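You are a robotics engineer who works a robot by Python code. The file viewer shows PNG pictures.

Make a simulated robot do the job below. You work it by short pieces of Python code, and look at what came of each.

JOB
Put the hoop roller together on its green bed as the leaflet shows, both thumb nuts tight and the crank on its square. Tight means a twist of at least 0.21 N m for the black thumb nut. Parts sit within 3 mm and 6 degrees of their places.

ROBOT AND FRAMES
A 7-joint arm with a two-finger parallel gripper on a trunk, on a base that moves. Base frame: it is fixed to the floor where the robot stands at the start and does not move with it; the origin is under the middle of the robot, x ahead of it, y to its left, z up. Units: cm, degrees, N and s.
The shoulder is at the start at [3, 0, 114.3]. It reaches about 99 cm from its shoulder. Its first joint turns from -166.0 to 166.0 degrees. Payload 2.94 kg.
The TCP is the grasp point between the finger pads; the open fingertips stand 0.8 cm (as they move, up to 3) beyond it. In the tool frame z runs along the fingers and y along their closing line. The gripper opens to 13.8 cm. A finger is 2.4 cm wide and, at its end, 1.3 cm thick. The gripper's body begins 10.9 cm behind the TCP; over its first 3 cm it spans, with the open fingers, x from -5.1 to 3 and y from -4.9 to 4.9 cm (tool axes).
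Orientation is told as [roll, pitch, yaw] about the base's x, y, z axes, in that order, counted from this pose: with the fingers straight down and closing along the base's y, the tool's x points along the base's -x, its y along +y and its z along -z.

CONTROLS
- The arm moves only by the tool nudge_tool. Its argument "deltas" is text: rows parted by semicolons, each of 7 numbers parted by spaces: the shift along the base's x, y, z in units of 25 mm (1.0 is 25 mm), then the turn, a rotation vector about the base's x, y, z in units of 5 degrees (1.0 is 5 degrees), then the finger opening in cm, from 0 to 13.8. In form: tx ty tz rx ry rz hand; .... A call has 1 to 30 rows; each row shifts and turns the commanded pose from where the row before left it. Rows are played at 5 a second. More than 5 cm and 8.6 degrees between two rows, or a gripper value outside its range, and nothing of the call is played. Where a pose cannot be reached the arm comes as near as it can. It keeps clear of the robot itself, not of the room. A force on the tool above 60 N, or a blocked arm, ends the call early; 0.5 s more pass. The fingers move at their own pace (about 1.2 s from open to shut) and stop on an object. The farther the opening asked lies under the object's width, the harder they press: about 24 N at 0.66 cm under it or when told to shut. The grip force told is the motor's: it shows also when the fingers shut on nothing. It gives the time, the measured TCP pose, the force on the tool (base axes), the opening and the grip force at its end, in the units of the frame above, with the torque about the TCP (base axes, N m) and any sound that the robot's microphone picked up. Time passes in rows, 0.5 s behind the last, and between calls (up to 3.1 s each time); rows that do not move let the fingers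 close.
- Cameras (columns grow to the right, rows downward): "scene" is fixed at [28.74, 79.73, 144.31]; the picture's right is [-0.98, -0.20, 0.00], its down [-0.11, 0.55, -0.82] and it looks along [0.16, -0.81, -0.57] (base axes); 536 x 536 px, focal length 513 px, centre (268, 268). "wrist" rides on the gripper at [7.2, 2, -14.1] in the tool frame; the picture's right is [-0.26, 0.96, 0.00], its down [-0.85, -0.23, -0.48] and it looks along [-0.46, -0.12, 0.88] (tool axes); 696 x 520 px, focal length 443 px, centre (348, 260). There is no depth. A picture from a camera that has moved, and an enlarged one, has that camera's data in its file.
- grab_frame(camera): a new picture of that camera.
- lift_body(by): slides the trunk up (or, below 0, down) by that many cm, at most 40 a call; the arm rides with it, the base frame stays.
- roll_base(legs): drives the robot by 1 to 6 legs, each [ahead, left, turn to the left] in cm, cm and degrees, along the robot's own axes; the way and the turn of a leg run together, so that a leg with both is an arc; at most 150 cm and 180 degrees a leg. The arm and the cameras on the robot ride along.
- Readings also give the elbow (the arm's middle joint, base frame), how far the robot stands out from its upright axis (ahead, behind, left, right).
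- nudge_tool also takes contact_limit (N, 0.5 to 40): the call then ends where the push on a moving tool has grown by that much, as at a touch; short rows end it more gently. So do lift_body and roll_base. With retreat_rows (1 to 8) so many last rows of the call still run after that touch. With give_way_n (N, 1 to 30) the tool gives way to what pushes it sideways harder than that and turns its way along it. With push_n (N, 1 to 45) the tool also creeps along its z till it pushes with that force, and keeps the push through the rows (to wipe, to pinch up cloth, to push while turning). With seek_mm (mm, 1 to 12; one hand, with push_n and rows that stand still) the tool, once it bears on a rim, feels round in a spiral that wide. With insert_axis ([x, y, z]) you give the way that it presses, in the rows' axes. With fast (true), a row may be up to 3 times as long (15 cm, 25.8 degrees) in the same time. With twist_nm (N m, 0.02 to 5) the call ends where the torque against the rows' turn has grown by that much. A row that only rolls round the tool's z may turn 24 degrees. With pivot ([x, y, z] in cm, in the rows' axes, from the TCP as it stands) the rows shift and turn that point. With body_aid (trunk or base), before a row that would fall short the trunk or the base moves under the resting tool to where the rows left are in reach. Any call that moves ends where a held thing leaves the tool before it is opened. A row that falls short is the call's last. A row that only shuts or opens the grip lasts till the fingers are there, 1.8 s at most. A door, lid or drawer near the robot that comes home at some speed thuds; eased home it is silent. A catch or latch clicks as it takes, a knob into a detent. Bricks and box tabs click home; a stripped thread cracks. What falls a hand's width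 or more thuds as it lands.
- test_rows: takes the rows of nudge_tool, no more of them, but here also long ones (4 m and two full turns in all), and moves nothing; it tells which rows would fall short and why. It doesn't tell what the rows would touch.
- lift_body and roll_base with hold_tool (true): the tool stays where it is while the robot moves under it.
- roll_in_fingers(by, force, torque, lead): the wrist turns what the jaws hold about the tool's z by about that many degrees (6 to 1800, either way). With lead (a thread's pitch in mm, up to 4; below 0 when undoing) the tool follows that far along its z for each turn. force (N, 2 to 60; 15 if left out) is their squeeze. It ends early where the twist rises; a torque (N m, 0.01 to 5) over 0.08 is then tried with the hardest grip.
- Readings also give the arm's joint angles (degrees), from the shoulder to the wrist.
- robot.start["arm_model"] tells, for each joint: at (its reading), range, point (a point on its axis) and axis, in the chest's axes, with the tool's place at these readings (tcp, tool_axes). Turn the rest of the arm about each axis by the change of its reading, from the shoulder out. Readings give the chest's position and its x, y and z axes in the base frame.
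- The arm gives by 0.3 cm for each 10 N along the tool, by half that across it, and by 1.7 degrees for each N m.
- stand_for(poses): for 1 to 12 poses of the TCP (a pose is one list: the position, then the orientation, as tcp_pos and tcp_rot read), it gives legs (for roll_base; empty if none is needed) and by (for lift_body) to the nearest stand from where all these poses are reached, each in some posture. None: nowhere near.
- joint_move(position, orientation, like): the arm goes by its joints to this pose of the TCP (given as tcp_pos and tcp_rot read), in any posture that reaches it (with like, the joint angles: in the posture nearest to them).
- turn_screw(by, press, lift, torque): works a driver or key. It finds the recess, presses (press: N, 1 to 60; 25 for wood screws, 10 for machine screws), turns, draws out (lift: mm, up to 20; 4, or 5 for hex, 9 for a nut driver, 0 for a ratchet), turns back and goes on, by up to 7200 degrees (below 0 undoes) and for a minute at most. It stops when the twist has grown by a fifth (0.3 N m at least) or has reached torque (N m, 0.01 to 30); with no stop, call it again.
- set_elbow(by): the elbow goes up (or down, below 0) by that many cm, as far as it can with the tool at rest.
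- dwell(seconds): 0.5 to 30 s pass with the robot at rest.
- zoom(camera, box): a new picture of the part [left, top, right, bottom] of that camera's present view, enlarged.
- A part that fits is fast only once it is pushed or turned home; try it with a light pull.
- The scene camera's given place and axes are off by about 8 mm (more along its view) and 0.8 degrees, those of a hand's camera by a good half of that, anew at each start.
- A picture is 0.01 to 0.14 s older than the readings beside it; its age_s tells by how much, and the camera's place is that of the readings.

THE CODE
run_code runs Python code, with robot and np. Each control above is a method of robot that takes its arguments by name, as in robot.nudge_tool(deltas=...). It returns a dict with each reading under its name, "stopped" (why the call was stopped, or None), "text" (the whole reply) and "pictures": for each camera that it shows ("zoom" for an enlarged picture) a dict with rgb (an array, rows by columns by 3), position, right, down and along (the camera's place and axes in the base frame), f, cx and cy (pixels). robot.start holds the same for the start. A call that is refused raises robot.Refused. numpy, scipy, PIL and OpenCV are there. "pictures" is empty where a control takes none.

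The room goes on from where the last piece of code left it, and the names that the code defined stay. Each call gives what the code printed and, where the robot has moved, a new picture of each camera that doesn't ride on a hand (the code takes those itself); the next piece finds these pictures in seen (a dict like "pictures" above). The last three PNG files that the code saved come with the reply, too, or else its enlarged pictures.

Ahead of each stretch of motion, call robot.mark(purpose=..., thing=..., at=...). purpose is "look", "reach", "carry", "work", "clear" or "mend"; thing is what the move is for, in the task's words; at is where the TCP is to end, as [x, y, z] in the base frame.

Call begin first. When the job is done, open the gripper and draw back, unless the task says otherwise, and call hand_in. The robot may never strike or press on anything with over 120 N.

Request:
begin()

```text
The code runs in /workdir/runs/start0.
time: 0.0
tcp_pos: [36.42, 25.73, 115.61]
tcp_rot: [0.0, -0.1, 0.0]
force: [0.2, 0.0, -1.1]
torque: [0.03, 0.01, 0.0]
gripper_width: 13.77
grasp_force: 0.1
joint angles: [-32.5, 7.0, 5.7, 99.9, -0.7, 73.1, 38.3]
elbow: [9.4, 4.54, 149.51]
trunk travel left (down, up): [-36.3, 9.0]
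robot x, y, heading: [0.04, 0.23, -0.3]
stands out: [41.6, 28.3, 35.1, 28.3]
chest position: [-0.01, 0.03, 114.3]
chest axes: [[1.0, 0.0, 0.0], [0.0, 1.0, 0.0], [0.0, 0.0, 1.0]]
at 0 s; pictures: scene
```

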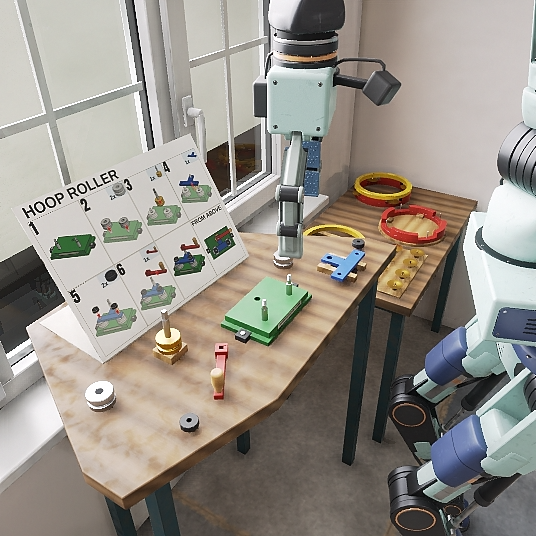

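```python
print(robot.start.keys())
print(robot.start['arm_model'])
r=robot.zoom(camera='scene', box=[10,130,250,370])
r=robot.zoom(camera='scene', box=[15,190,135,310])
r=robot.zoom(camera='scene', box=[120,135,240,255])
```

```text
dict_keys(['stopped', 'text', 'time', 'tcp_pos', 'tcp_rot', 'force', 'torque', 'gripper_width', 'grasp_force', 'joint angles', 'elbow', 'trunk travel left (down, up)', 'robot x, y, heading', 'stands out', 'chest position', 'chest axes', 'pictures', 'arm_model'])
{'at': [-32.46, 7.04, 5.69, 99.89, -0.73, 73.1, 38.32], 'range': [[-164.0, 164.0], [-84.0, 118.0], [-147.0, 147.0], [2.0, 147.0], [-164.0, 164.0], [-115.0, 115.0], [-172.0, 172.0]], 'point': [[3.0, 0.0, -14.0], [3.0, 0.0, 0.0], [4.12, 0.71, 10.72], [9.39, 4.47, 35.31], [18.61, 11.69, 35.33], [36.47, 25.81, 28.41], [36.47, 25.81, 21.41]], 'axis': [[0.0, 0.0, -1.0], [-0.5367, 0.8438, 0.0], [0.1034, 0.0658, 0.9925], [-0.6171, 0.7868, 0.0121], [0.7507, 0.5932, -0.2907], [-0.62, 0.7846, 0.0], [0.0, 0.0, -1.0]], 'slides': [False, False, False, False, False, False, False], 'tcp': [36.47, 25.81, 1.21], 'tool_axes': [[-1.0, 0.0001, 0.0], [0.0001, 1.0, 0.0], [0.0, 0.0, -1.0]]}
at 0 s; pictures: 002_zoom.png, 003_zoom.png, 004_zoom.png
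```

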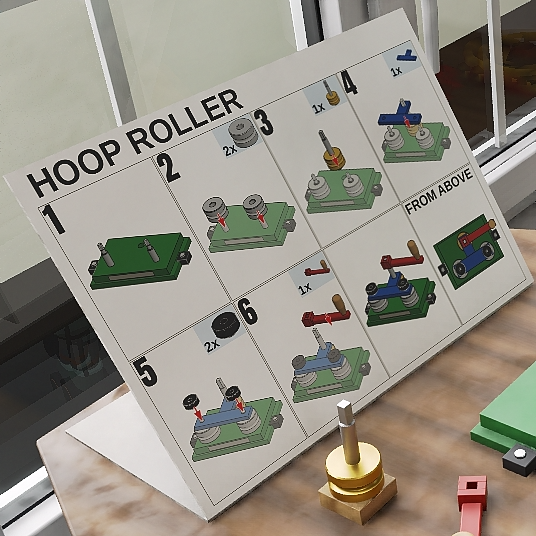

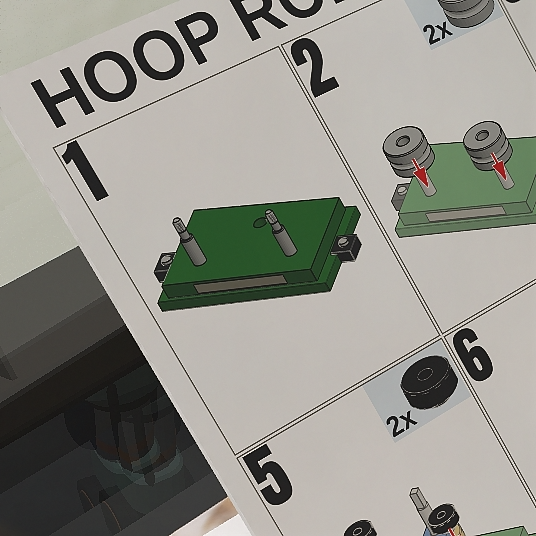

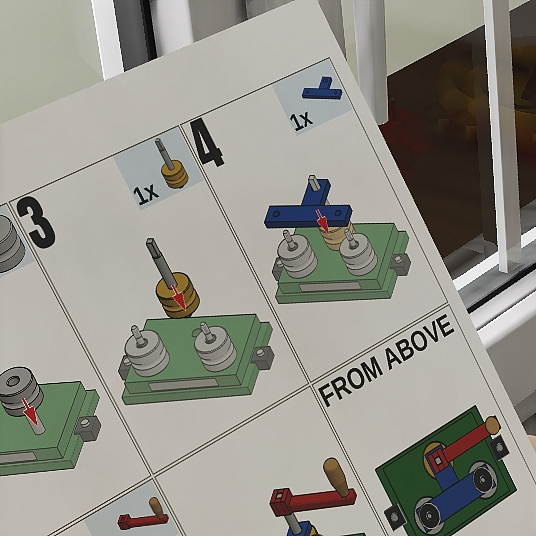

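```python
r=robot.zoom(camera='scene', box=[65,255,155,345])
r=robot.zoom(camera='scene', box=[120,230,210,320])
r=robot.zoom(camera='scene', box=[165,205,245,285])
```

```text
at 0 s; pictures: 005_zoom.png, 006_zoom.png, 007_zoom.png
```

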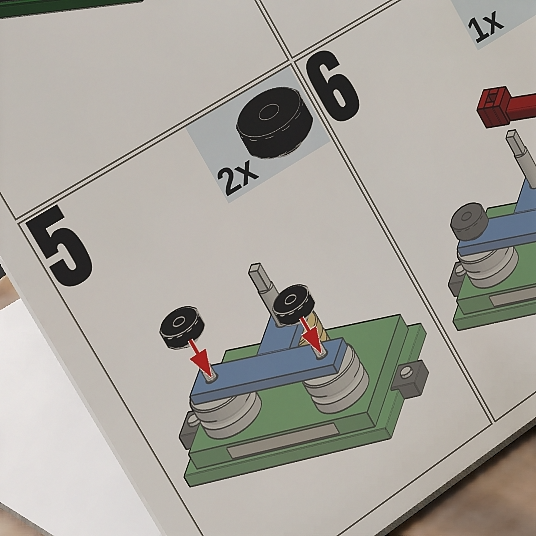

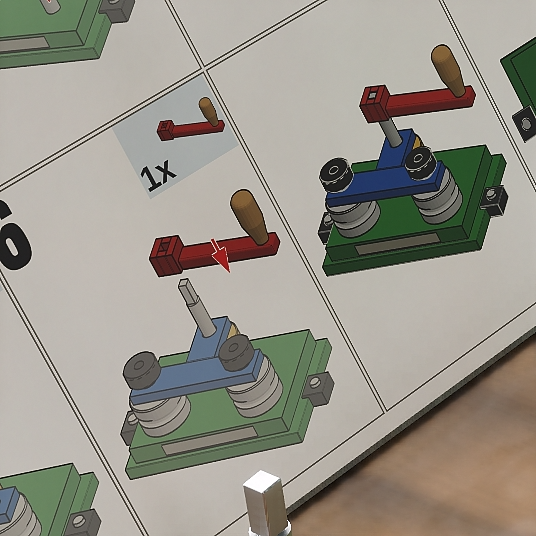

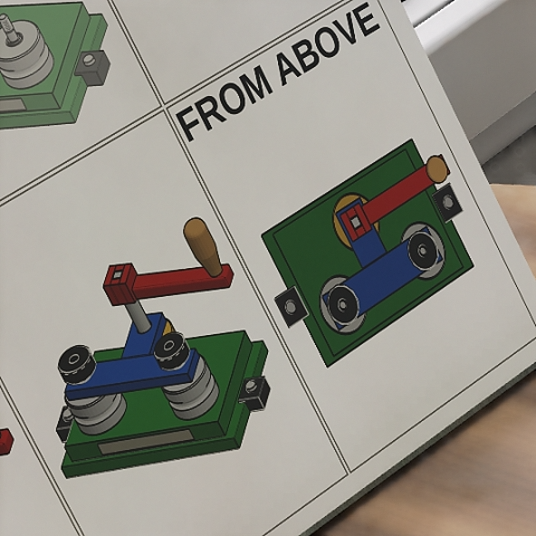

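```python
r=robot.zoom(camera='scene', box=[215,250,315,350])
r=robot.zoom(camera='scene', box=[295,215,385,305])
r=robot.zoom(camera='scene', box=[140,300,250,410])
```

```text
at 0 s; pictures: 008_zoom.png, 009_zoom.png, 010_zoom.png
```

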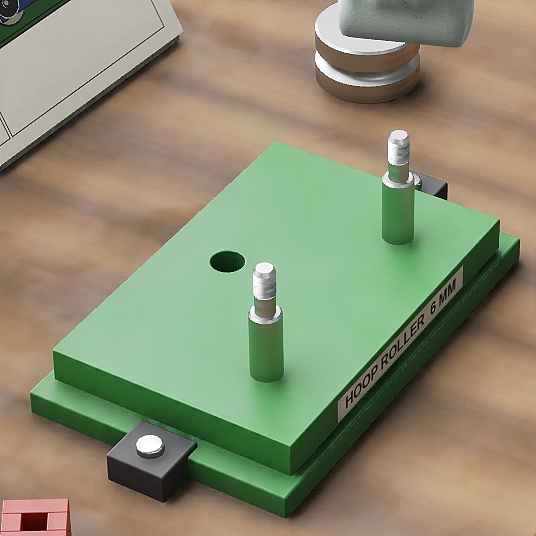

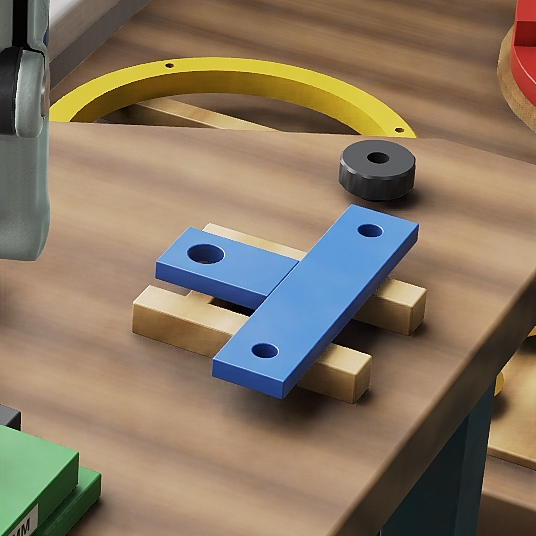

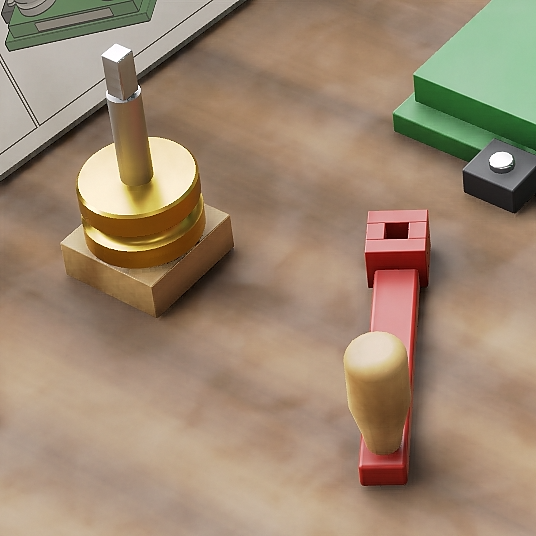

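```python
from PIL import Image
r=robot.zoom(camera='scene', box=[60,355,140,435]); Image.fromarray(r['pictures']['zoom']['rgb']).save('a.png')
r=robot.zoom(camera='scene', box=[160,365,240,445]); Image.fromarray(r['pictures']['zoom']['rgb']).save('b.png')
r=robot.grab_frame(camera='wrist'); p=r['pictures']['wrist']; Image.fromarray(p['rgb']).save('c.png')
print({k:v for k,v in p.items() if k!='rgb'})
print({k:v for k,v in robot.start['pictures']['scene'].items() if k!='rgb'})
```

```text
{'position': array([ 29.27,  27.79, 129.7 ]), 'right': array([2.624e-01, 9.649e-01, 2.000e-04]), 'down': array([ 0.8495, -0.2311,  0.4744]), 'along': array([ 0.4578, -0.1242, -0.8803]), 'f': 442.7, 'cx': 348.0, 'cy': 260.0, 'age_s': 0.05}
{'position': array([ 28.74,  79.73, 144.31]), 'right': array([-0.9802, -0.1982,  0.    ]), 'down': array([-0.1121,  0.5544, -0.8246]), 'along': array([ 0.1634, -0.8083, -0.5657]), 'f': 513.4, 'cx': 268.0, 'cy': 268.0, 'age_s': 0.017}
at 0 s; pictures: a.png, b.png, c.png
```

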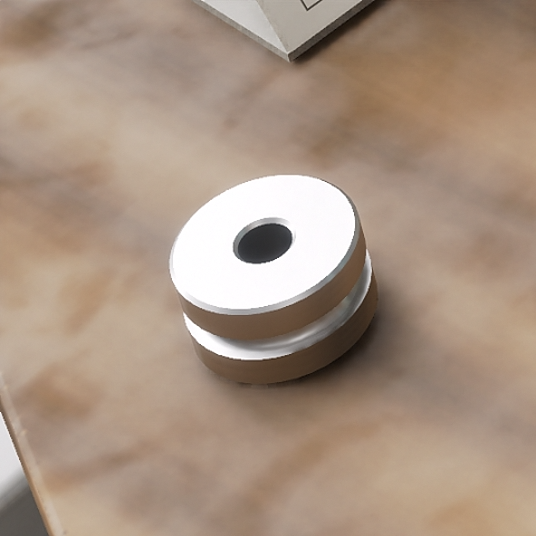

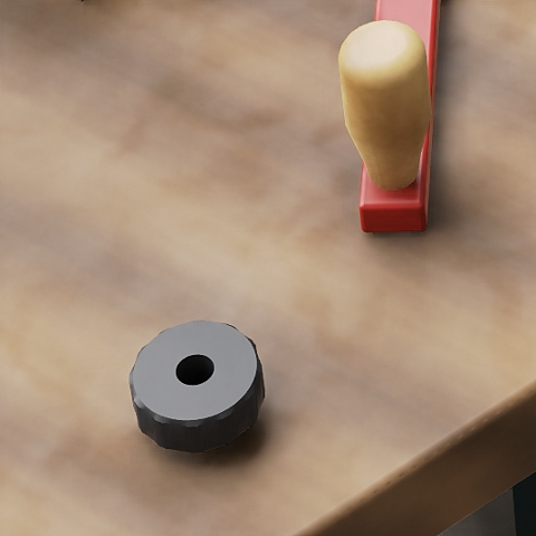

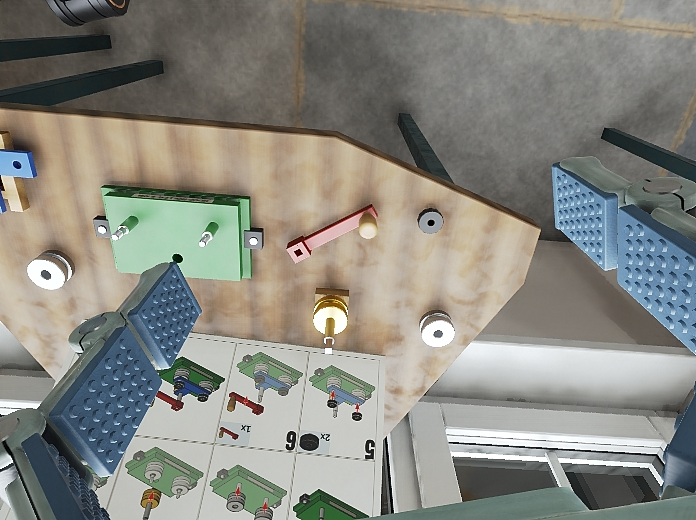

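```python
import cv2, pickle
from scipy.spatial.transform import Rotation as Rot
from scipy.optimize import least_squares
np.set_printoptions(precision=3, suppress=True, linewidth=160)
P={}
def Z(name,cam,box,save=True):
    r=robot.zoom(camera=cam, box=[float(b) for b in box]); p=dict(r['pictures']['zoom']); p['cam']=cam
    p['tcp']=np.array(r.get('tcp_pos',[np.nan]*3)); p['rot']=np.array(r.get('tcp_rot',[np.nan]*3))
    P[name]=p
    if save: Image.fromarray(p['rgb']).save(name+'.png')
    return p
def ray(p,u,v):
    d=np.array(p['right'])*(u-p['cx'])/p['f']+np.array(p['down'])*(v-p['cy'])/p['f']+np.array(p['along'])
    return np.array(p['position'],float), d/np.linalg.norm(d)
def onz(p,u,v,z):
    o,d=ray(p,u,v); return o+d*(z-o[2])/d[2]
def proj(p,X):
    X=np.asarray(X,float)-p['position']
    a=X@p['along']
    return np.stack([p['cx']+p['f']*(X@p['right'])/a, p['cy']+p['f']*(X@p['down'])/a],-1)
def tri(obs):
    A=np.zeros((3,3)); b=np.zeros(3); rs=[]
    for p,u,v in obs:
        o,d=ray(p,u,v); M=np.eye(3)-np.outer(d,d); A+=M; b+=M@o; rs.append((o,M))
    X=np.linalg.solve(A,b)
    return X,[round(float(np.linalg.norm(M@(X-o))),3) for o,M in rs]
Z('s_bed','scene',[215,250,315,350],False)
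Z('s_br','scene',[295,215,385,305],False)
Z('s_cr','scene',[140,300,250,410],False)
Z('s_r1','scene',[60,355,140,435],False)
Z('s_n1','scene',[160,365,240,445],False)
p=Z('w0_bed','wrist',[85,170,275,312]); print({k:v for k,v in p.items() if k!='rgb'}, p['rgb'].shape)
p=Z('w0_cr','wrist',[270,195,470,365]); print({k:v for k,v in p.items() if k!='rgb'}, p['rgb'].shape)
p=Z('w0_l','wrist',[0,120,200,300]); print({k:v for k,v in p.items() if k!='rgb'}, p['rgb'].shape)
print(robot.zoom(camera='wrist',box=[0,0,100,100]).keys())
```

```text
{'position': array([ 29.27,  27.79, 129.7 ]), 'right': array([0.262, 0.965, 0.   ]), 'down': array([ 0.85 , -0.231,  0.474]), 'along': array([ 0.458, -0.124, -0.88 ]), 'f': 1621.2, 'cx': 963.2, 'cy': 329.6, 'age_s': 0.05, 'cam': 'wrist', 'tcp': array([nan, nan, nan]), 'rot': array([nan, nan, nan])} (520, 696, 3)
{'position': array([ 29.27,  27.79, 129.7 ]), 'right': array([0.262, 0.965, 0.   ]), 'down': array([ 0.85 , -0.231,  0.474]), 'along': array([ 0.458, -0.124, -0.88 ]), 'f': 1354.2, 'cx': 280.7, 'cy': 198.8, 'age_s': 0.05, 'cam': 'wrist', 'tcp': array([nan, nan, nan]), 'rot': array([nan, nan, nan])} (520, 696, 3)
{'position': array([ 29.27,  27.79, 129.7 ]), 'right': array([0.262, 0.965, 0.   ]), 'down': array([ 0.85 , -0.231,  0.474]), 'along': array([ 0.458, -0.124, -0.88 ]), 'f': 1278.9, 'cx': 1005.3, 'cy': 404.4, 'age_s': 0.05, 'cam': 'wrist', 'tcp': array([nan, nan, nan]), 'rot': array([nan, nan, nan])} (520, 696, 3)
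dict_keys(['stopped', 'text', '5.20 times; it has an f, cx and cy of its own', 'pictures'])
at 0 s; pictures: w0_bed.png, w0_cr.png, w0_l.png
```

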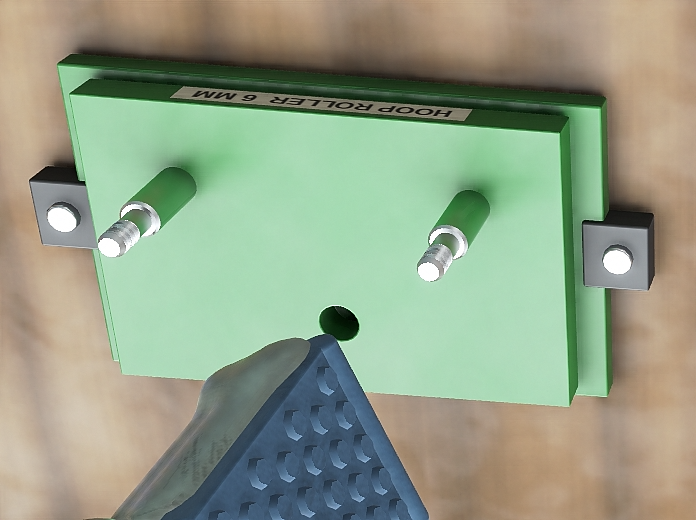

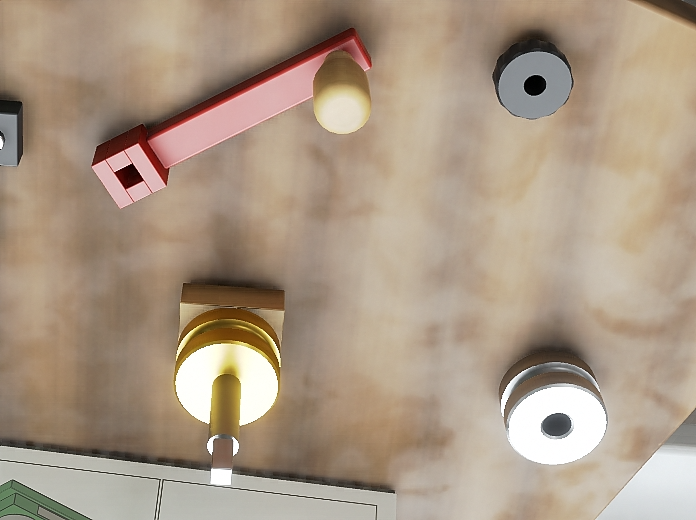

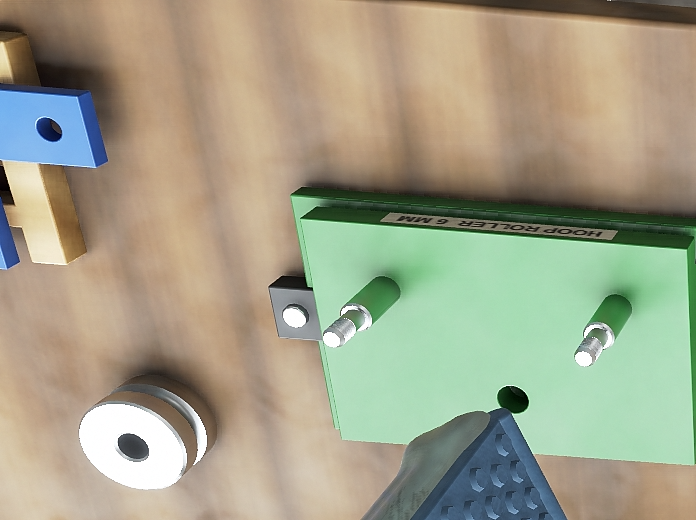

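```python
F={
'postR_top':[('s_bed',399,134),('w0_bed',110,245)],
'postL_top':[('s_bed',264.5,268),('w0_bed',428,271)],
'hole':[('s_bed',227,261.5),('w0_bed',339,323)],
'bed_nearL':[('s_bed',291,446),('w0_bed',560,133)],
'bed_nearR':[('s_bed',499.5,220),('w0_bed',70,94)],
'bed_farL':[('s_bed',52,349),('w0_bed',570,406)],
'bed_farR':[('s_bed',277,141),('w0_bed',122,374)],
'boltL':[('s_bed',150,443),('w0_bed',618,261)],
'crank_sq':[('s_cr',397,230),('w0_cr',129,176)],
'shaft_top':[('s_cr',117,52),('w0_cr',221,477)],
'roll1':[('s_r1',264,241),('w0_cr',557,425)],
'nut1':[('s_n1',195,369),('w0_cr',535,85)],
'br_holeL':[('s_br',264.5,351),('w0_l',49,129)],
}
for k,o in F.items():
    print(k,*tri([(P[n],u,v) for n,u,v in o]))
```

```text
postR_top [41.52  -1.248 86.898] [0.746, 0.746]
postL_top [44.731  7.291 86.823] [0.761, 0.761]
hole [47.369  1.567 82.383] [0.798, 0.798]
bed_nearL [43.123 10.944 82.192] [0.783, 0.783]
bed_nearR [37.999 -3.314 81.924] [0.811, 0.811]
bed_farL [52.27   7.794 82.528] [0.79, 0.79]
bed_farR [47.086 -6.053 82.618] [0.856, 0.856]
boltL [48.029 10.886 81.49 ] [0.783, 0.783]
crank_sq [50.741 15.682 81.809] [0.783, 0.783]
shaft_top [59.755 17.229 90.043] [0.769, 0.769]
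roll1 [66.628 29.92  82.693] [0.772, 0.772]
nut1 [51.261 31.862 81.56 ] [0.733, 0.733]
br_holeL [ 32.349 -11.269  81.329] [0.793, 0.793]
at 0 s; pictures: none, as the robot has not moved
```

```python
Z('w0_fL','wrist',[95,255,255,375])
Z('w0_fR','wrist',[520,152,680,272])
Z('s0_f','scene',[250,170,340,260])
for n in ['w0_fL','w0_fR','s0_f']: print({k:P[n][k] for k in ['f','cx','cy']})
```

```text
{'f': 1918.4, 'cx': 1097.7, 'cy': 21.7}
{'f': 1918.4, 'cx': -744.0, 'cy': 468.0}
{'f': 3057.4, 'cx': 107.2, 'cy': 583.6}
at 0 s; pictures: w0_fL.png, w0_fR.png, s0_f.png
```

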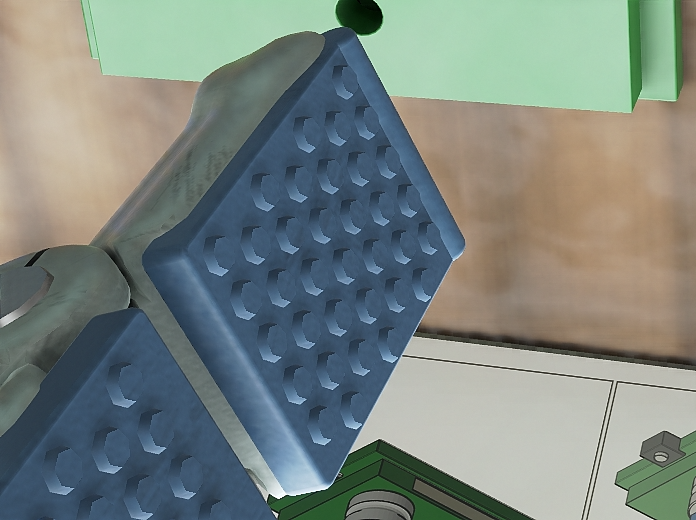

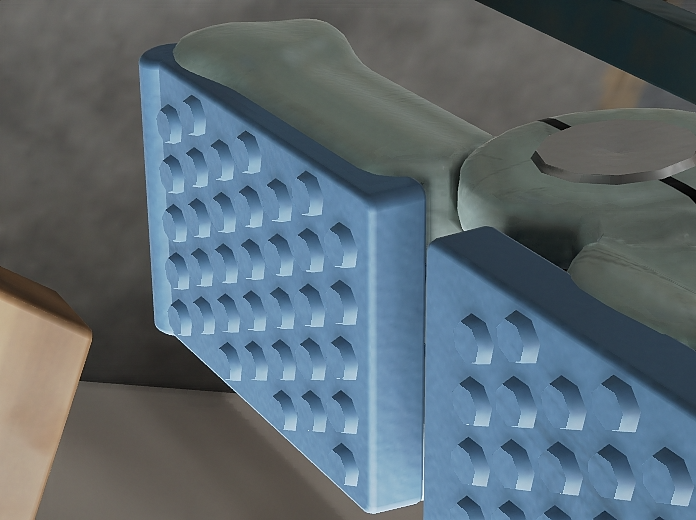

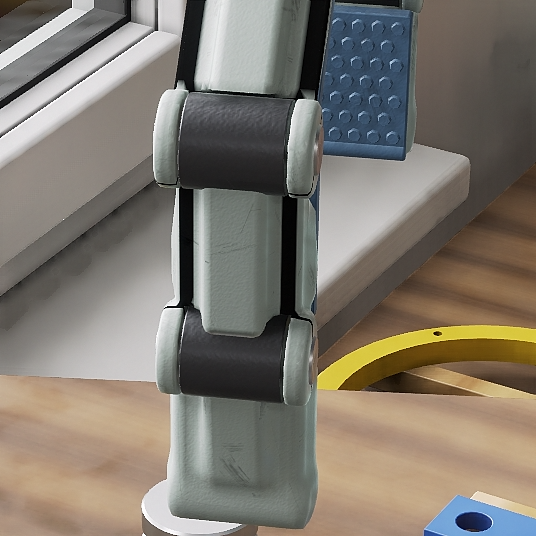

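```python
R0=np.diag([-1.,1,-1])
def Rtool(rot): return Rot.from_euler('xyz',rot,degrees=True).as_matrix()@R0
st=robot.start
T0=np.array(st['tcp_pos']); Rt0=Rtool(st['tcp_rot'])
print(T0, st['tcp_rot'])
p=P['w0_fL']
print('cam in tool',Rt0.T@(p['position']-T0), [Rt0.T@p[k] for k in ['right','down','along']])
def ony(p,u,v,y,T,R):
    o,d=ray(p,u,v); o=R.T@(o-T); d=R.T@d; return o+d*(y-o[1])/d[1]
for u,v in [(355,32),(466,246),(186,258),(333,484)]: print('L',ony(P['w0_fL'],u,v,-6.885,T0,Rt0))
for u,v in [(139,56),(155,330),(368,200),(368,513)]: print('R',ony(P['w0_fR'],u,v,6.885,T0,Rt0))
for u,v in [(405,160),(323,155)]: print('sL',ony(P['s0_f'],u,v,-6.885,T0,Rt0))
for u,v in [(168,515),(310,526)]: print('sR',ony(P['s0_f'],u,v,7.7,T0,Rt0))
print('roll2',onz(P['w0_l'],133,447,82.6), 'nut2',onz(P['s_br'],378,158,81.3), 'brR',onz(P['s_br'],370,231,81.3),'brS',onz(P['s_br'],205,254,81.3))
print(robot.stand_for(poses=[[66.6,29.9,83.5,0,0,0],[66.6,29.9,93,0,0,0],[44.7,7.3,86,0,0,-20],[30,-15,83,0,0,-20],[26,-27,83,0,0,-20],[47,1.5,100,0,0,-20]])['text'])
print(robot.test_rows(deltas=f"{(66.6-36.42)/2.5} {(29.9-25.73)/2.5} {(93-115.6)/2.5} 0 0 0 8; 0 0 -3.8 0 0 0 8")['text'])
```

```text
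[ 36.42  25.73 115.61] [0.0, -0.1, 0.0]
cam in tool [  7.125   2.06  -14.102] [array([-0.262,  0.965,  0.   ]), array([-0.85 , -0.231, -0.473]), array([-0.456, -0.124,  0.881])]
L [ 0.686 -6.885  1.645]
L [-1.826 -6.885  1.648]
L [ 0.74  -6.885 -2.062]
L [-1.694 -6.885 -1.948]
R [ 1.976  6.885 -1.271]
R [-0.128  6.885 -1.287]
R [ 2.071  6.885 -4.323]
R [ 0.07   6.885 -4.331]
sL [ 2.065 -6.885  1.688]
sL [ 0.246 -6.885  1.749]
sR [-0.537  7.7    2.022]
sR [2.09  7.7   1.916]
roll2 [ 46.    -15.246  82.6  ] nut2 [ 28.311 -25.264  81.3  ] brR [ 28.314 -19.86   81.3  ] brS [ 34.292 -17.029  81.3  ]
legs: [[15.0, 15.0, 0.0]]
by: 0.0
every row is in reach
at 0 s; pictures: scene
```

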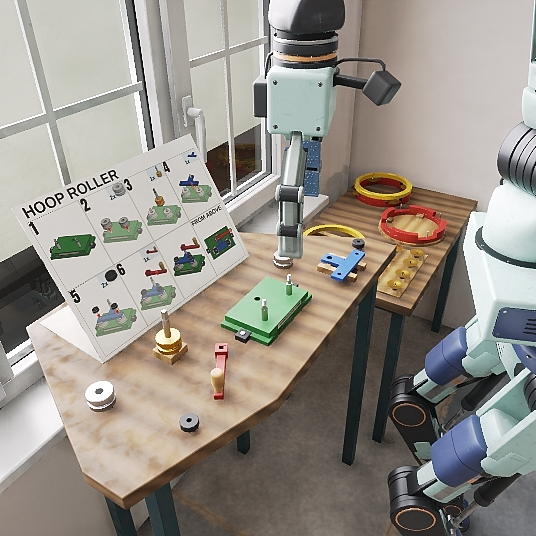

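```python
# nominal wrist camera in the tool frame
pw=P['w0_fL']
Rc_nom=Rt0.T@np.stack([pw['right'],pw['down'],pw['along']],1); U,_,Vt=np.linalg.svd(Rc_nom); Rc_nom=U@Vt
tc_nom=Rt0.T@(pw['position']-T0)
def Rcam(p):
    M=np.stack([p['right'],p['down'],p['along']],1); U,_,Vt=np.linalg.svd(M); return U@Vt
def toolpose(p):
    R=Rcam(p)@Rc_nom.T; return np.array(p['position'])-R@tc_nom, R
CAL={'w':np.zeros(6),'s':np.zeros(6)}
def fix(p,cal=None,dp=None):
    cal=cal or CAL
    q=dict(p)
    if p['cam']=='wrist':
        T,R=toolpose(p)
        if dp is not None: T=T+dp[:3]; R=Rot.from_rotvec(np.radians(dp[3:])).as_matrix()@R
        c=cal['w']; pos=T+R@(tc_nom+c[:3]); M=R@Rot.from_rotvec(np.radians(c[3:])).as_matrix()@Rc_nom
        q['T']=T;q['R']=R
    else:
        c=cal['s']; pos=np.array(p['position'])+c[:3]; M=Rot.from_rotvec(np.radians(c[3:])).as_matrix()@Rcam(p)
    q['position']=pos; q['right'],q['down'],q['along']=M.T
    return q
def C(n): return fix(P[n],dp=DP.get(n.split('_')[0]))
DP={}
PADS=[('w0_fL',355,32,1,-1,0),('w0_fL',466,246,-1,-1,0),('w0_fL',186,258,1,-1,1),('w0_fL',333,484,-1,-1,1),
      ('w0_fR',139,56,1,1,0),('w0_fR',155,330,-1,1,0),('w0_fR',368,200,1,1,1),('w0_fR',368,513,-1,1,1)]
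LEVEL=[['hole','bed_nearL','bed_nearR','bed_farL','bed_farR'],['postR_top','postL_top']]
PT={}
def BA(verbose=True):
    global DP
    keys=[k for k in F if len(F[k])>=2]
    poses=sorted({n.split('_')[0] for k in keys for n,_,_ in F[k] if P[n]['cam']=='wrist'})
    X0=np.concatenate([tri([(fix(P[n]),u,v) for n,u,v in F[k]])[0] for k in keys])
    x0=np.concatenate([CAL['w'],CAL['s'],[1.15,0.8,-2.6,6.885],np.zeros(6*len(poses)),X0])
    def un(x):
        return {'w':x[:6],'s':x[6:12]},x[12:16],{n:x[16+6*i:22+6*i] for i,n in enumerate(poses)},dict(zip(keys,x[16+6*len(poses):].reshape(-1,3)))
    names={n for k in keys for n,_,_ in F[k]}|{a[0] for a in PADS}
    def res(x,rep=False):
        cal,pad,dp,X=un(x); r=[cal['w'][:3]/0.4,cal['w'][3:]/0.4,cal['s'][:3]/0.8,cal['s'][3:]/0.7,[(pad[1]-0.8)/0.1,(pad[3]-6.885)/0.1]]
        for n in poses: r+=[dp[n][:3]/0.04,dp[n][3:]/0.05]
        cs={n:fix(P[n],cal,dp.get(n.split('_')[0])) for n in names}
        for k in keys:
            es=[]
            for n,u,v in F[k]:
                e=proj(cs[n],X[k])-[u,v]; r.append(e/1.0); es.append((n,e.round(1).tolist()))
            if rep: print(k,X[k],[e for e in es if np.hypot(*e[1])>1.2])
        for n,u,v,sx,sy,iz in PADS:
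            c=cs[n]; e=proj(c,c['T']+c['R']@[sx*pad[0],sy*pad[3],pad[1+iz]])-[u,v]; r.append(e/5)
        for L in LEVEL:
            z=np.array([X[k][2] for k in L if k in X]); r.append((z-z.mean())/0.02)
        return np.concatenate(r)
    s=least_squares(res,x0,loss='soft_l1',f_scale=2)
    cal,pad,dp,X=un(s.x); CAL.update(cal); PT.update(X); DP.clear(); DP.update(dp)
    sd=np.sqrt(np.diag(np.linalg.inv(s.jac.T@s.jac)))
    print('cost',s.cost,'w',cal['w'],'+-',sd[:6],'\n s',cal['s'],'+-',sd[6:12],'pad',pad, 'pt sd',sd[16+6*len(poses):][:3])
    if verbose: res(s.x,True); print(dp)
BA()
ps=dict(robot.start['pictures']['scene']); ps['cam']='scene'; P['s_full']=ps
for uv in [(249,257),(104,363)]: print('leaflet',onz(C('s_full'),*uv,79))
print('roll2',onz(C('w0_l'),133,447,PT['roll1'][2]))
```

```text
cost 12.771050627376823 w [-0.182 -0.668  0.215 -0.134  0.473  0.311] +- [0.113 0.097 0.208 0.271 0.315 0.184] 
 s [ 0.591 -0.123  0.439  0.059 -0.4    0.059] +- [0.338 0.781 0.446 0.228 0.293 0.191] pad [ 1.152  0.794 -2.57   6.926] pt sd [0.287 0.495 0.727]
postR_top [42.083 -2.429 86.149] [('s_bed', [0.5, 1.1])]
postL_top [45.351  6.255 86.143] []
hole [48.055  0.343 81.494] []
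bed_nearL [43.711 10.007 81.498] []
bed_nearR [38.44  -4.165 81.495] []
bed_farL [53.121  6.556 81.496] []
bed_farR [47.833 -7.616 81.498] []
boltL [48.732  9.845 80.641] []
crank_sq [51.52  14.68  80.918] []
shaft_top [60.88  16.058 89.023] []
roll1 [67.879 29.042 81.604] []
nut1 [52.053 31.141 80.762] []
br_holeL [ 32.701 -11.746  81.273] []
{'w0': array([-0.001,  0.   , -0.001, -0.001,  0.   ,  0.002])}
leaflet [ 54.164 -17.927  79.   ]
leaflet [71.721 20.708 79.   ]
roll2 [ 45.744 -16.39   81.604]
at 0 s; pictures: none, as the robot has not moved
```

```python
S={'last':dict(robot.start)}
CMD={'p':T0.copy(),'R':Rtool([0,0,0]),'w':13.8}
def show(r):
    S['last']=r
    print(' | '.join(l for l in r['text'].split('\n') if not l.startswith(('chest','stands','robot x','elbow'))))
def fmt(rows): return '; '.join(' '.join(f'{v:.4f}' for v in r) for r in rows)
def plan(wps,speed=18.,rspeed=38.,blend=3.0,p0=None,Rs=None,ease=True):
    # wps: list of (pos, rot(yaw or rpy or matrix or None), width or None)
    ps=[np.array(CMD['p'] if p0 is None else p0,float)]; Rs=[CMD['R'] if Rs is None else Rs]; ws=[CMD['w']]
    for p,r,w in wps:
        ps.append(np.array(p,float))
        Rs.append(Rs[-1] if r is None else (Rtool([0,0,r]) if np.isscalar(r) else (np.array(r) if np.ndim(r)==2 else Rtool(r))))
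        ws.append(ws[-1] if w is None else w)
    # dense path in 7d (pos, accumulated rotvec, width)
    acc=[np.zeros(3)]
    for i in range(1,len(ps)): acc.append(acc[-1]+np.degrees(Rot.from_matrix(Rs[i]@Rs[i-1].T).as_rotvec()))
    ts=[0]
    for i in range(1,len(ps)): ts.append(ts[-1]+max(np.linalg.norm(ps[i]-ps[i-1])/speed,np.linalg.norm(acc[i]-acc[i-1])/rspeed,1e-3))
    ts=np.array(ts); ps=np.array(ps)
    def pos(t):
        f=lambda t:np.array([np.interp(t,ts,ps[:,k]) for k in range(3)])
        for i in range(1,len(ts)-1):
            b=min(blend/speed,(ts[i]-ts[i-1])/2,(ts[i+1]-ts[i])/2)
            if abs(t-ts[i])<b:
                u=(t-ts[i]+b)/(2*b); return (1-u)**2*f(ts[i]-b)+2*u*(1-u)*ps[i]+u*u*f(ts[i]+b)
        return f(t)
    def rot(t):
        i=min(max(np.searchsorted(ts,t),1),len(ts)-1); u=(t-ts[i-1])/(ts[i]-ts[i-1])
        return Rot.from_rotvec(np.radians(acc[i]-acc[i-1])*u).as_matrix()@Rs[i-1]
    Tt=ts[-1]; ta=min(0.5,np.sqrt(Tt*0.5)) if ease else 0
    n=max(1,int(np.ceil((max(Tt,ta)+ta)/0.2)))
    tm=(np.arange(n)+0.5)*0.2
    v=np.minimum(1,np.minimum(tm,n*0.2-tm)/max(ta,1e-6)); s=np.concatenate([[0],np.cumsum(v)]); s=s/s[-1]*Tt
    rows=[]
    for a,b in zip(s[:-1],s[1:]):
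        rows.append([*((pos(b)-pos(a))/2.5),*(np.degrees(Rot.from_matrix(rot(b)@rot(a).T).as_rotvec())/5),float(np.interp(b,ts,ws))])
    return rows,ps[-1],Rs[-1],ws[-1]
def sync():
    r=S['last']; CMD['p']=np.array(r['tcp_pos'],float); CMD['R']=Rtool(r['tcp_rot'])
def go(wps,speed=18.,rspeed=38.,blend=3.0,still=0,test=False,ease=True,**kw):
    rows,p,R,w=plan(wps,speed,rspeed,blend,ease=ease)
    rows+=[[0]*6+[w]]*still
    if test: print(len(rows),robot.test_rows(deltas=fmt(rows))['text']); return
    r=robot.nudge_tool(deltas=fmt(rows),**kw); show(r)
    CMD.update(p=p,R=R,w=w)
    print('   rows',len(rows),'err',np.array(r['tcp_pos'])-p)
    if r['stopped']: sync()
    return r
def G(name,cam='wrist',save=True):
    p=dict(robot.grab_frame(camera=cam)['pictures'][cam]); p['cam']=cam; P[name]=p
    if save: Image.fromarray(p['rgb']).save(name+'.png')
    return p
def ZA(name,cam,X,k=6,save=True):
    p=fix(G('tmp',cam,False)); u,v=proj(p,X); H,W=p['rgb'].shape[:2]; w,h=W/k/2,H/k/2
    u=np.clip(u,w,W-w); v=np.clip(v,h,H-h)
    return Z(name,cam,[u-w,v-h,u+w,v+h],save)
robot.mark(purpose='reach',thing='first steel roller',at=[45.7,-16.4,82.3])
r=go([([41.3,3,102],-11,10)],speed=20)
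G('w1_full'); ZA('w1_bed','wrist',[45,1.5,82.5],2.4)
```

```text
time: 2.4 | tcp_pos: [41.52, 2.99, 101.9] | tcp_rot: [0.1, 0.4, -11.3] | force: [-0.5, 0.2, -0.4] | torque: [0.01, 0.03, 0.0] | gripper_width: 10.08 | grasp_force: 0.1 | joint angles: [-12.1, 10.5, -8.4, 120.0, 2.2, 49.9, 13.6] | joints allow a turn about the tool's z of: [220.0, -190.0] | trunk travel left (down, up): [-36.3, 9.0]
   rows 10 err [ 0.22 -0.01 -0.1 ]
at 2 s; pictures: scene, w1_full.png, w1_bed.png
```

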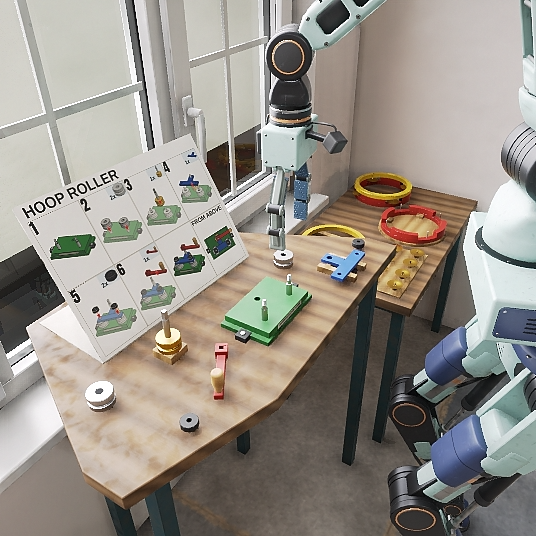

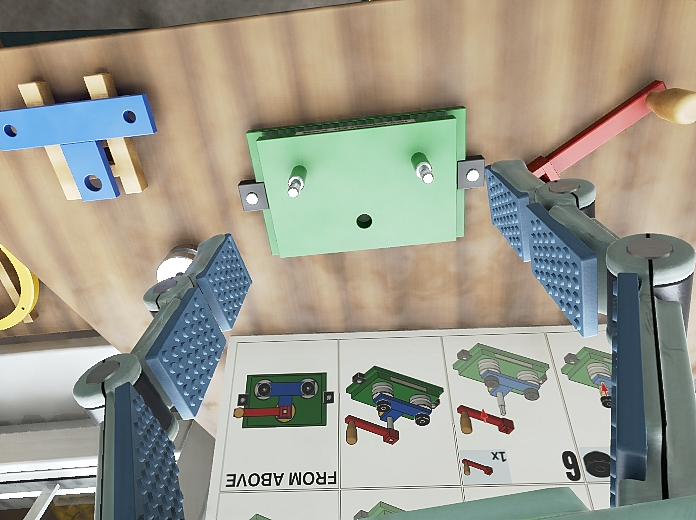

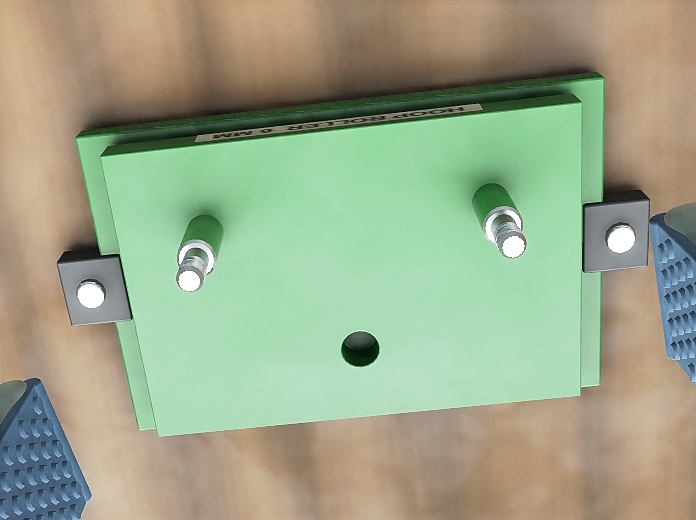

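```python
Z('w1_br','wrist',[0,65,190,207]); Z('w1_leaf','wrist',[220,335,450,500]); ZA('s_r2','scene',[45.7,-16.4,80.5],6)
```

```text
at 2 s; pictures: w1_br.png, w1_leaf.png, s_r2.png
```

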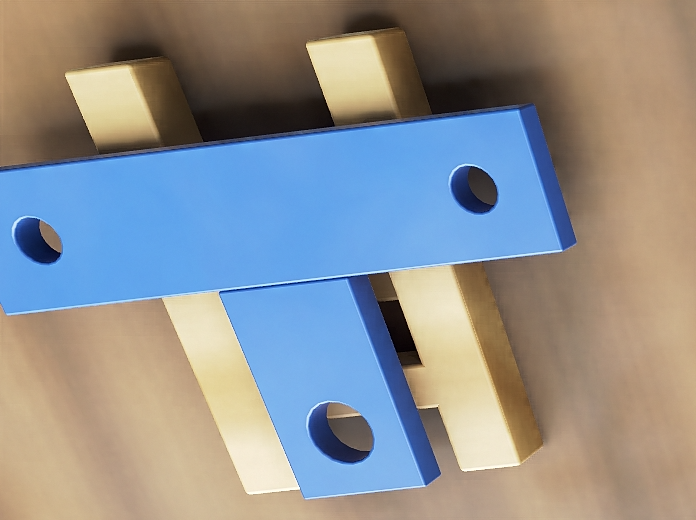

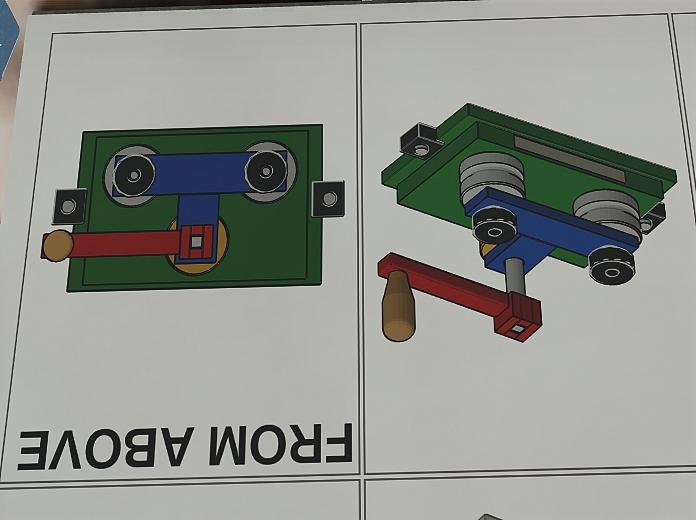

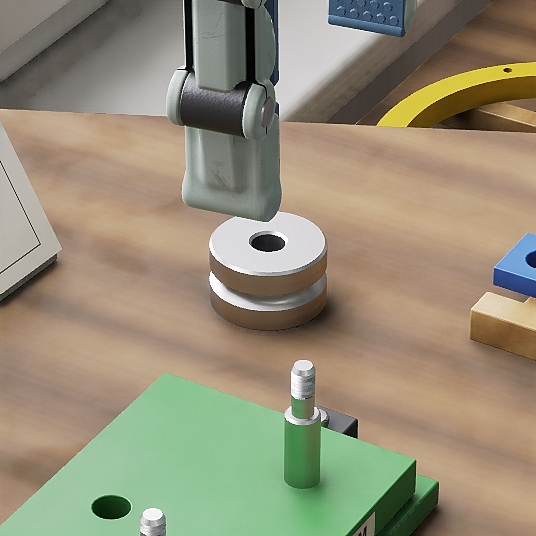

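```python
ZA('w1_pR','wrist',PT['postR_top']-[0,0,2],6); ZA('w1_pL','wrist',PT['postL_top']-[0,0,2],6); Z('w1_cr','wrist',[500,60,696,207])
```

```text
at 2 s; pictures: w1_pR.png, w1_pL.png, w1_cr.png
```

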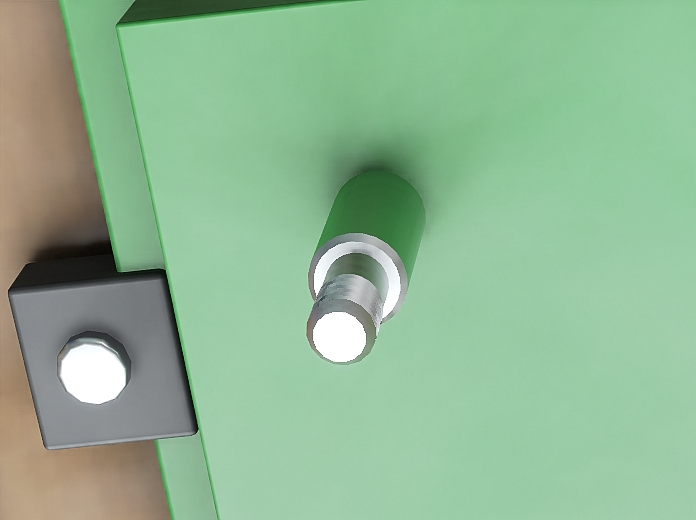

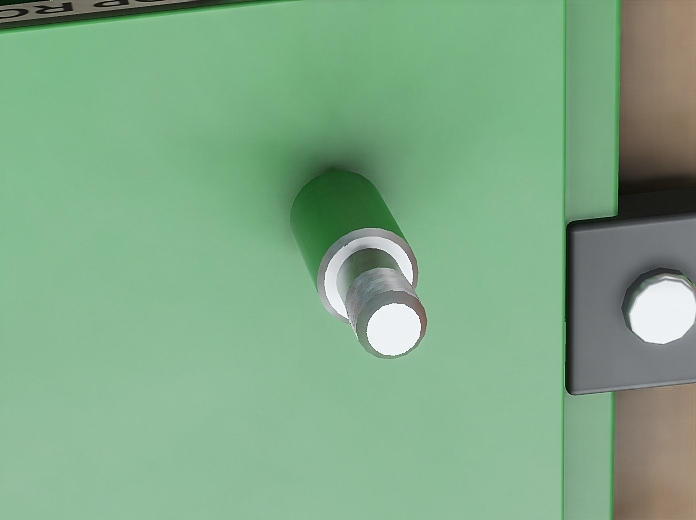

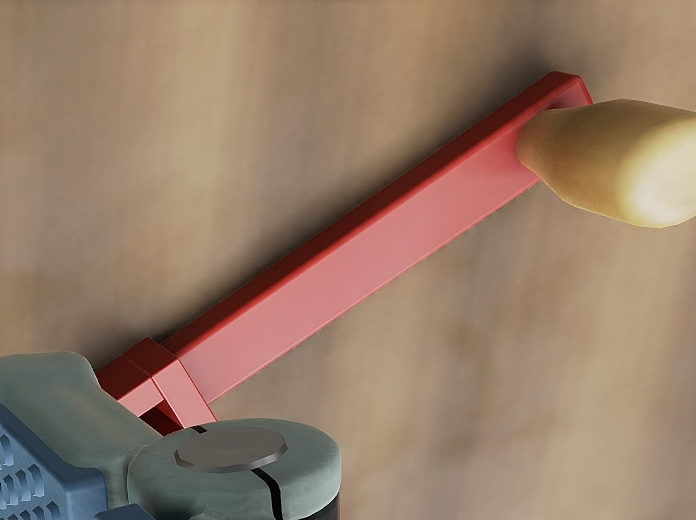

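```python
from scipy.ndimage import map_coordinates, gaussian_filter
F['postR_top']+=[('w1_pR',339.5,337)]
F['postL_top']+=[('w1_pL',393.5,329.5)]
F['hole']+=[('w1_bed',360.5,348.5)]
F['bed_nearL']+=[('w1_bed',581.5,102)]
F['bed_nearR']+=[('w1_pR',116.5,25.5)]
F['bed_farL']+=[('w1_bed',580,396)]
F['bed_farR']+=[('w1_bed',158.5,436)]
F['boltL']+=[('w1_bed',621,240)]
F['boltR']=[('w0_bed',61,218.5),('w1_pR',92,372.5)]
F['br_holeL']+=[('w1_br',473.5,189)]
F['br_holeR']=[('s_br',370,231),('w1_br',37.5,240.5)]
F['br_holeS']=[('s_br',205.5,254),('w1_br',341,432)]
F['roll2']=[('s_r2',268,241),('w0_l',133,447)]
LEVEL+=[['br_holeL','br_holeR','br_holeS'],['roll1','roll2'],['boltL','boltR']]
BA()
def circ(p,c,r,win=0.08,sign=0,arc=(0,360),draw=None,n=90,fixr=False,Rm=None,it=2):
    # fit a horizontal circle (or one in frame Rm) to the strongest edge near (c,r)
    c=np.array(c,float); Rm=np.eye(3) if Rm is None else Rm
    im=gaussian_filter(p['rgb'].astype(float),(0.8,0.8,0))
    for _ in range(it):
        a=np.radians(np.linspace(*arc,n,endpoint=False)); D=np.stack([np.cos(a),np.sin(a),0*a],1); rr=np.linspace(r-win,r+win,41)
        uv=proj(p,c+(D[:,None,:]*rr[None,:,None])@Rm.T)
        I=np.stack([map_coordinates(im[...,k],[uv[...,1]-0.5,uv[...,0]-0.5],order=1,mode='nearest') for k in range(3)],-1)
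        g=np.gradient(gaussian_filter(I,(0,1.5,0),mode='nearest'),axis=1); g=np.linalg.norm(g,axis=-1) if sign==0 else sign*g.sum(-1)
        k=g.argmax(1); q=D[:,:2]*rr[k][:,None]; wt=g.max(1); ok=(k>0)&(k<40)&(wt>0.2*np.median(wt))
        f=lambda x:np.linalg.norm(q[ok]-x[:2],axis=1)-(r if fixr else x[2])
        s=least_squares(f,[0,0,r],loss='cauchy',f_scale=0.008); pts=c+np.c_[q[ok],0*q[ok,0]]@Rm.T
        c=c+Rm@[*s.x[:2],0]; r=r if fixr else s.x[2]
    if draw is not None:
        for u,v in proj(p,pts): cv2.circle(draw,(int(u),int(v)),1,(255,0,0),-1)
        u,v=proj(p,c); cv2.drawMarker(draw,(int(u),int(v)),(255,0,255),cv2.MARKER_CROSS,8)
    return c,round(float(r),3),round(float(np.median(np.abs(s.fun))),4),int(ok.sum())
for k,r0,sg in [('hole',0.63,1),('br_holeL',0.46,1),('br_holeR',0.46,1),('br_holeS',0.65,1),('roll1',0.75,0),('roll2',0.75,0),('nut1',0.42,1),('postR_top',0.3,-1),('postL_top',0.3,-1)]:
    for n,u,v in F[k]:
        o=circ(C(n),onz(C(n),u,v,PT[k][2]),r0,0.07,sg); print(k,n,o,proj(C(n),o[0])-[u,v])
print(circ(C('s_r1'),PT['roll1'],2.15,0.1,-1))
```

```text
cost 21.369154631300475 w [-0.042 -0.578  0.32   0.18  -0.164  0.351] +- [0.102 0.049 0.206 0.122 0.193 0.131] 
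 s [ 0.574 -0.536  0.61   0.051 -0.708  0.101] +- [0.279 0.229 0.358 0.149 0.212 0.147] pad [ 1.155  0.791 -2.538  6.929] pt sd [0.122 0.085 0.251]
postR_top [42.376 -2.403 86.734] [('w0_bed', [-0.4, 2.0])]
postL_top [45.596  6.262 86.735] []
hole [48.351  0.301 82.065] []
bed_nearL [44.007  9.932 82.065] []
bed_nearR [38.774 -4.155 82.059] []
bed_farL [53.416  6.436 82.062] []
bed_farR [48.151 -7.648 82.066] []
boltL [49.056  9.693 81.154] []
crank_sq [51.801 14.544 81.487] []
shaft_top [61.058 15.941 89.608] []
roll1 [68.099 28.825 82.221] []
nut1 [52.337 30.894 81.272] []
br_holeL [ 33.065 -11.638  81.847] []
boltR [42.748 -7.276 81.156] []
br_holeR [ 29.839 -20.326  81.846] []
br_holeS [ 35.792 -17.583  81.847] []
roll2 [ 46.05  -16.396  82.226] []
{'w0': array([ 0.024, -0.011,  0.033, -0.029, -0.024,  0.006]), 'w1': array([-0.026,  0.012, -0.035,  0.014,  0.008,  0.009])}
hole s_bed (array([48.349,  0.31 , 82.065]), 0.653, 0.0075, 90) [0.448 0.12 ]
hole w0_bed (array([48.373,  0.272, 82.065]), 0.658, 0.0041, 84) [0.17  0.697]
hole w1_bed (array([48.367,  0.3  , 82.065]), 0.659, 0.0042, 90) [-0.22   0.808]
br_holeL s_br (array([ 33.072, -11.648,  81.847]), 0.459, 0.008, 90) [ 0.191 -0.175]
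br_holeL w0_l (array([ 33.106, -11.65 ,  81.847]), 0.462, 0.0043, 90) [0.329 0.845]
br_holeL w1_br (array([ 33.083, -11.634,  81.847]), 0.467, 0.0031, 90) [0.917 0.979]
br_holeR s_br (array([ 29.849, -20.326,  81.846]), 0.453, 0.0085, 90) [-0.078 -0.264]
br_holeR w1_br (array([ 29.856, -20.317,  81.846]), 0.465, 0.0041, 90) [1.055 0.547]
br_holeS s_br (array([ 35.798, -17.589,  81.847]), 0.679, 0.0078, 90) [ 0.212 -0.023]
br_holeS w1_br (array([ 35.812, -17.596,  81.847]), 0.689, 0.0051, 90) [0.268 1.237]
roll1 s_r1 (array([68.107, 28.814, 82.221]), 0.73, 0.0051, 83) [ 0.099 -0.466]
roll1 w0_cr (array([68.157, 28.812, 82.221]), 0.719, 0.0103, 90) [0.313 1.433]
roll2 s_r2 (array([ 46.02 , -16.437,  82.226]), 0.733, 0.0095, 84) [0.604 0.161]
roll2 w0_l (array([ 46.076, -16.44 ,  82.226]), 0.717, 0.012, 82) [-1.101  0.689]
nut1 s_n1 (array([52.33 , 30.917, 81.272]), 0.434, 0.0033, 90) [0.015 0.84 ]
nut1 w0_cr (array([52.352, 30.893, 81.272]), 0.43, 0.0034, 90) [0.029 0.43 ]
postR_top s_bed (array([42.384, -2.392, 86.734]), 0.305, 0.008, 85) [0.064 0.856]
postR_top w0_bed (array([42.391, -2.426, 86.734]), 0.31, 0.0043, 90) [-0.812  2.599]
postR_top w1_pR (array([42.381, -2.406, 86.734]), 0.303, 0.0003, 90) [-0.006  0.122]
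postL_top s_bed (array([45.61 ,  6.275, 86.735]), 0.303, 0.007, 90) [-0.038 -0.185]
postL_top w0_bed (array([45.614,  6.238, 86.735]), 0.305, 0.0036, 90) [0.561 0.911]
postL_top w1_pL (array([45.6  ,  6.267, 86.735]), 0.303, 0.0008, 90) [0.384 0.089]
(array([68.099, 28.812, 82.221]), 2.118, 0.0053, 89)
at 2 s; pictures: none, as the robot has not moved
```

```python
def refine(k,r0,sg,names=None,win=0.07):
    out=[]
    for n,u,v in F[k]:
        if names is None or n in names:
            o=circ(C(n),onz(C(n),u,v,PT[k][2]),r0,win,sg); u,v=proj(C(n),o[0])
        out.append((n,u,v))
    F[k]=out
RAD={'hole':(0.655,1),'br_holeL':(0.46,1),'br_holeR':(0.46,1),'br_holeS':(0.68,1),'nut1':(0.43,1),'nut2':(0.43,1),'postR_top':(0.303,-1),'postL_top':(0.303,-1),'roll1':(2.118,-1),'roll2':(2.118,-1)}
for k in RAD:
    if k in F: refine(k,*RAD[k])
BA(False)
r=go([([46.0,-16.4,88.5],-20.4,7.0)],speed=18)
G('w2_full'); ZA('w2_r2','wrist',PT['roll2'],3)
```

```text
cost 16.927982377589764 w [-0.066 -0.576  0.321  0.192 -0.081  0.35 ] +- [0.101 0.048 0.205 0.12  0.192 0.131] 
 s [ 0.511 -0.454  0.598  0.021 -0.702  0.132] +- [0.277 0.225 0.354 0.147 0.21  0.146] pad [ 1.154  0.791 -2.538  6.923] pt sd [0.121 0.084 0.249]
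time: 4.8 | tcp_pos: [46.0, -16.35, 88.29] | tcp_rot: [0.1, 0.1, -20.4] | force: [0.0, -0.2, -0.3] | torque: [0.01, 0.0, 0.01] | gripper_width: 7.04 | grasp_force: 0.1 | joint angles: [11.8, 34.7, -11.2, 110.6, 11.1, 35.7, -9.7] | joints allow a turn about the tool's z of: [220.0, -220.0] | trunk travel left (down, up): [-36.3, 9.0]
   rows 10 err [ 0.    0.05 -0.21]
at 5 s; pictures: scene, w2_full.png, w2_r2.png
```

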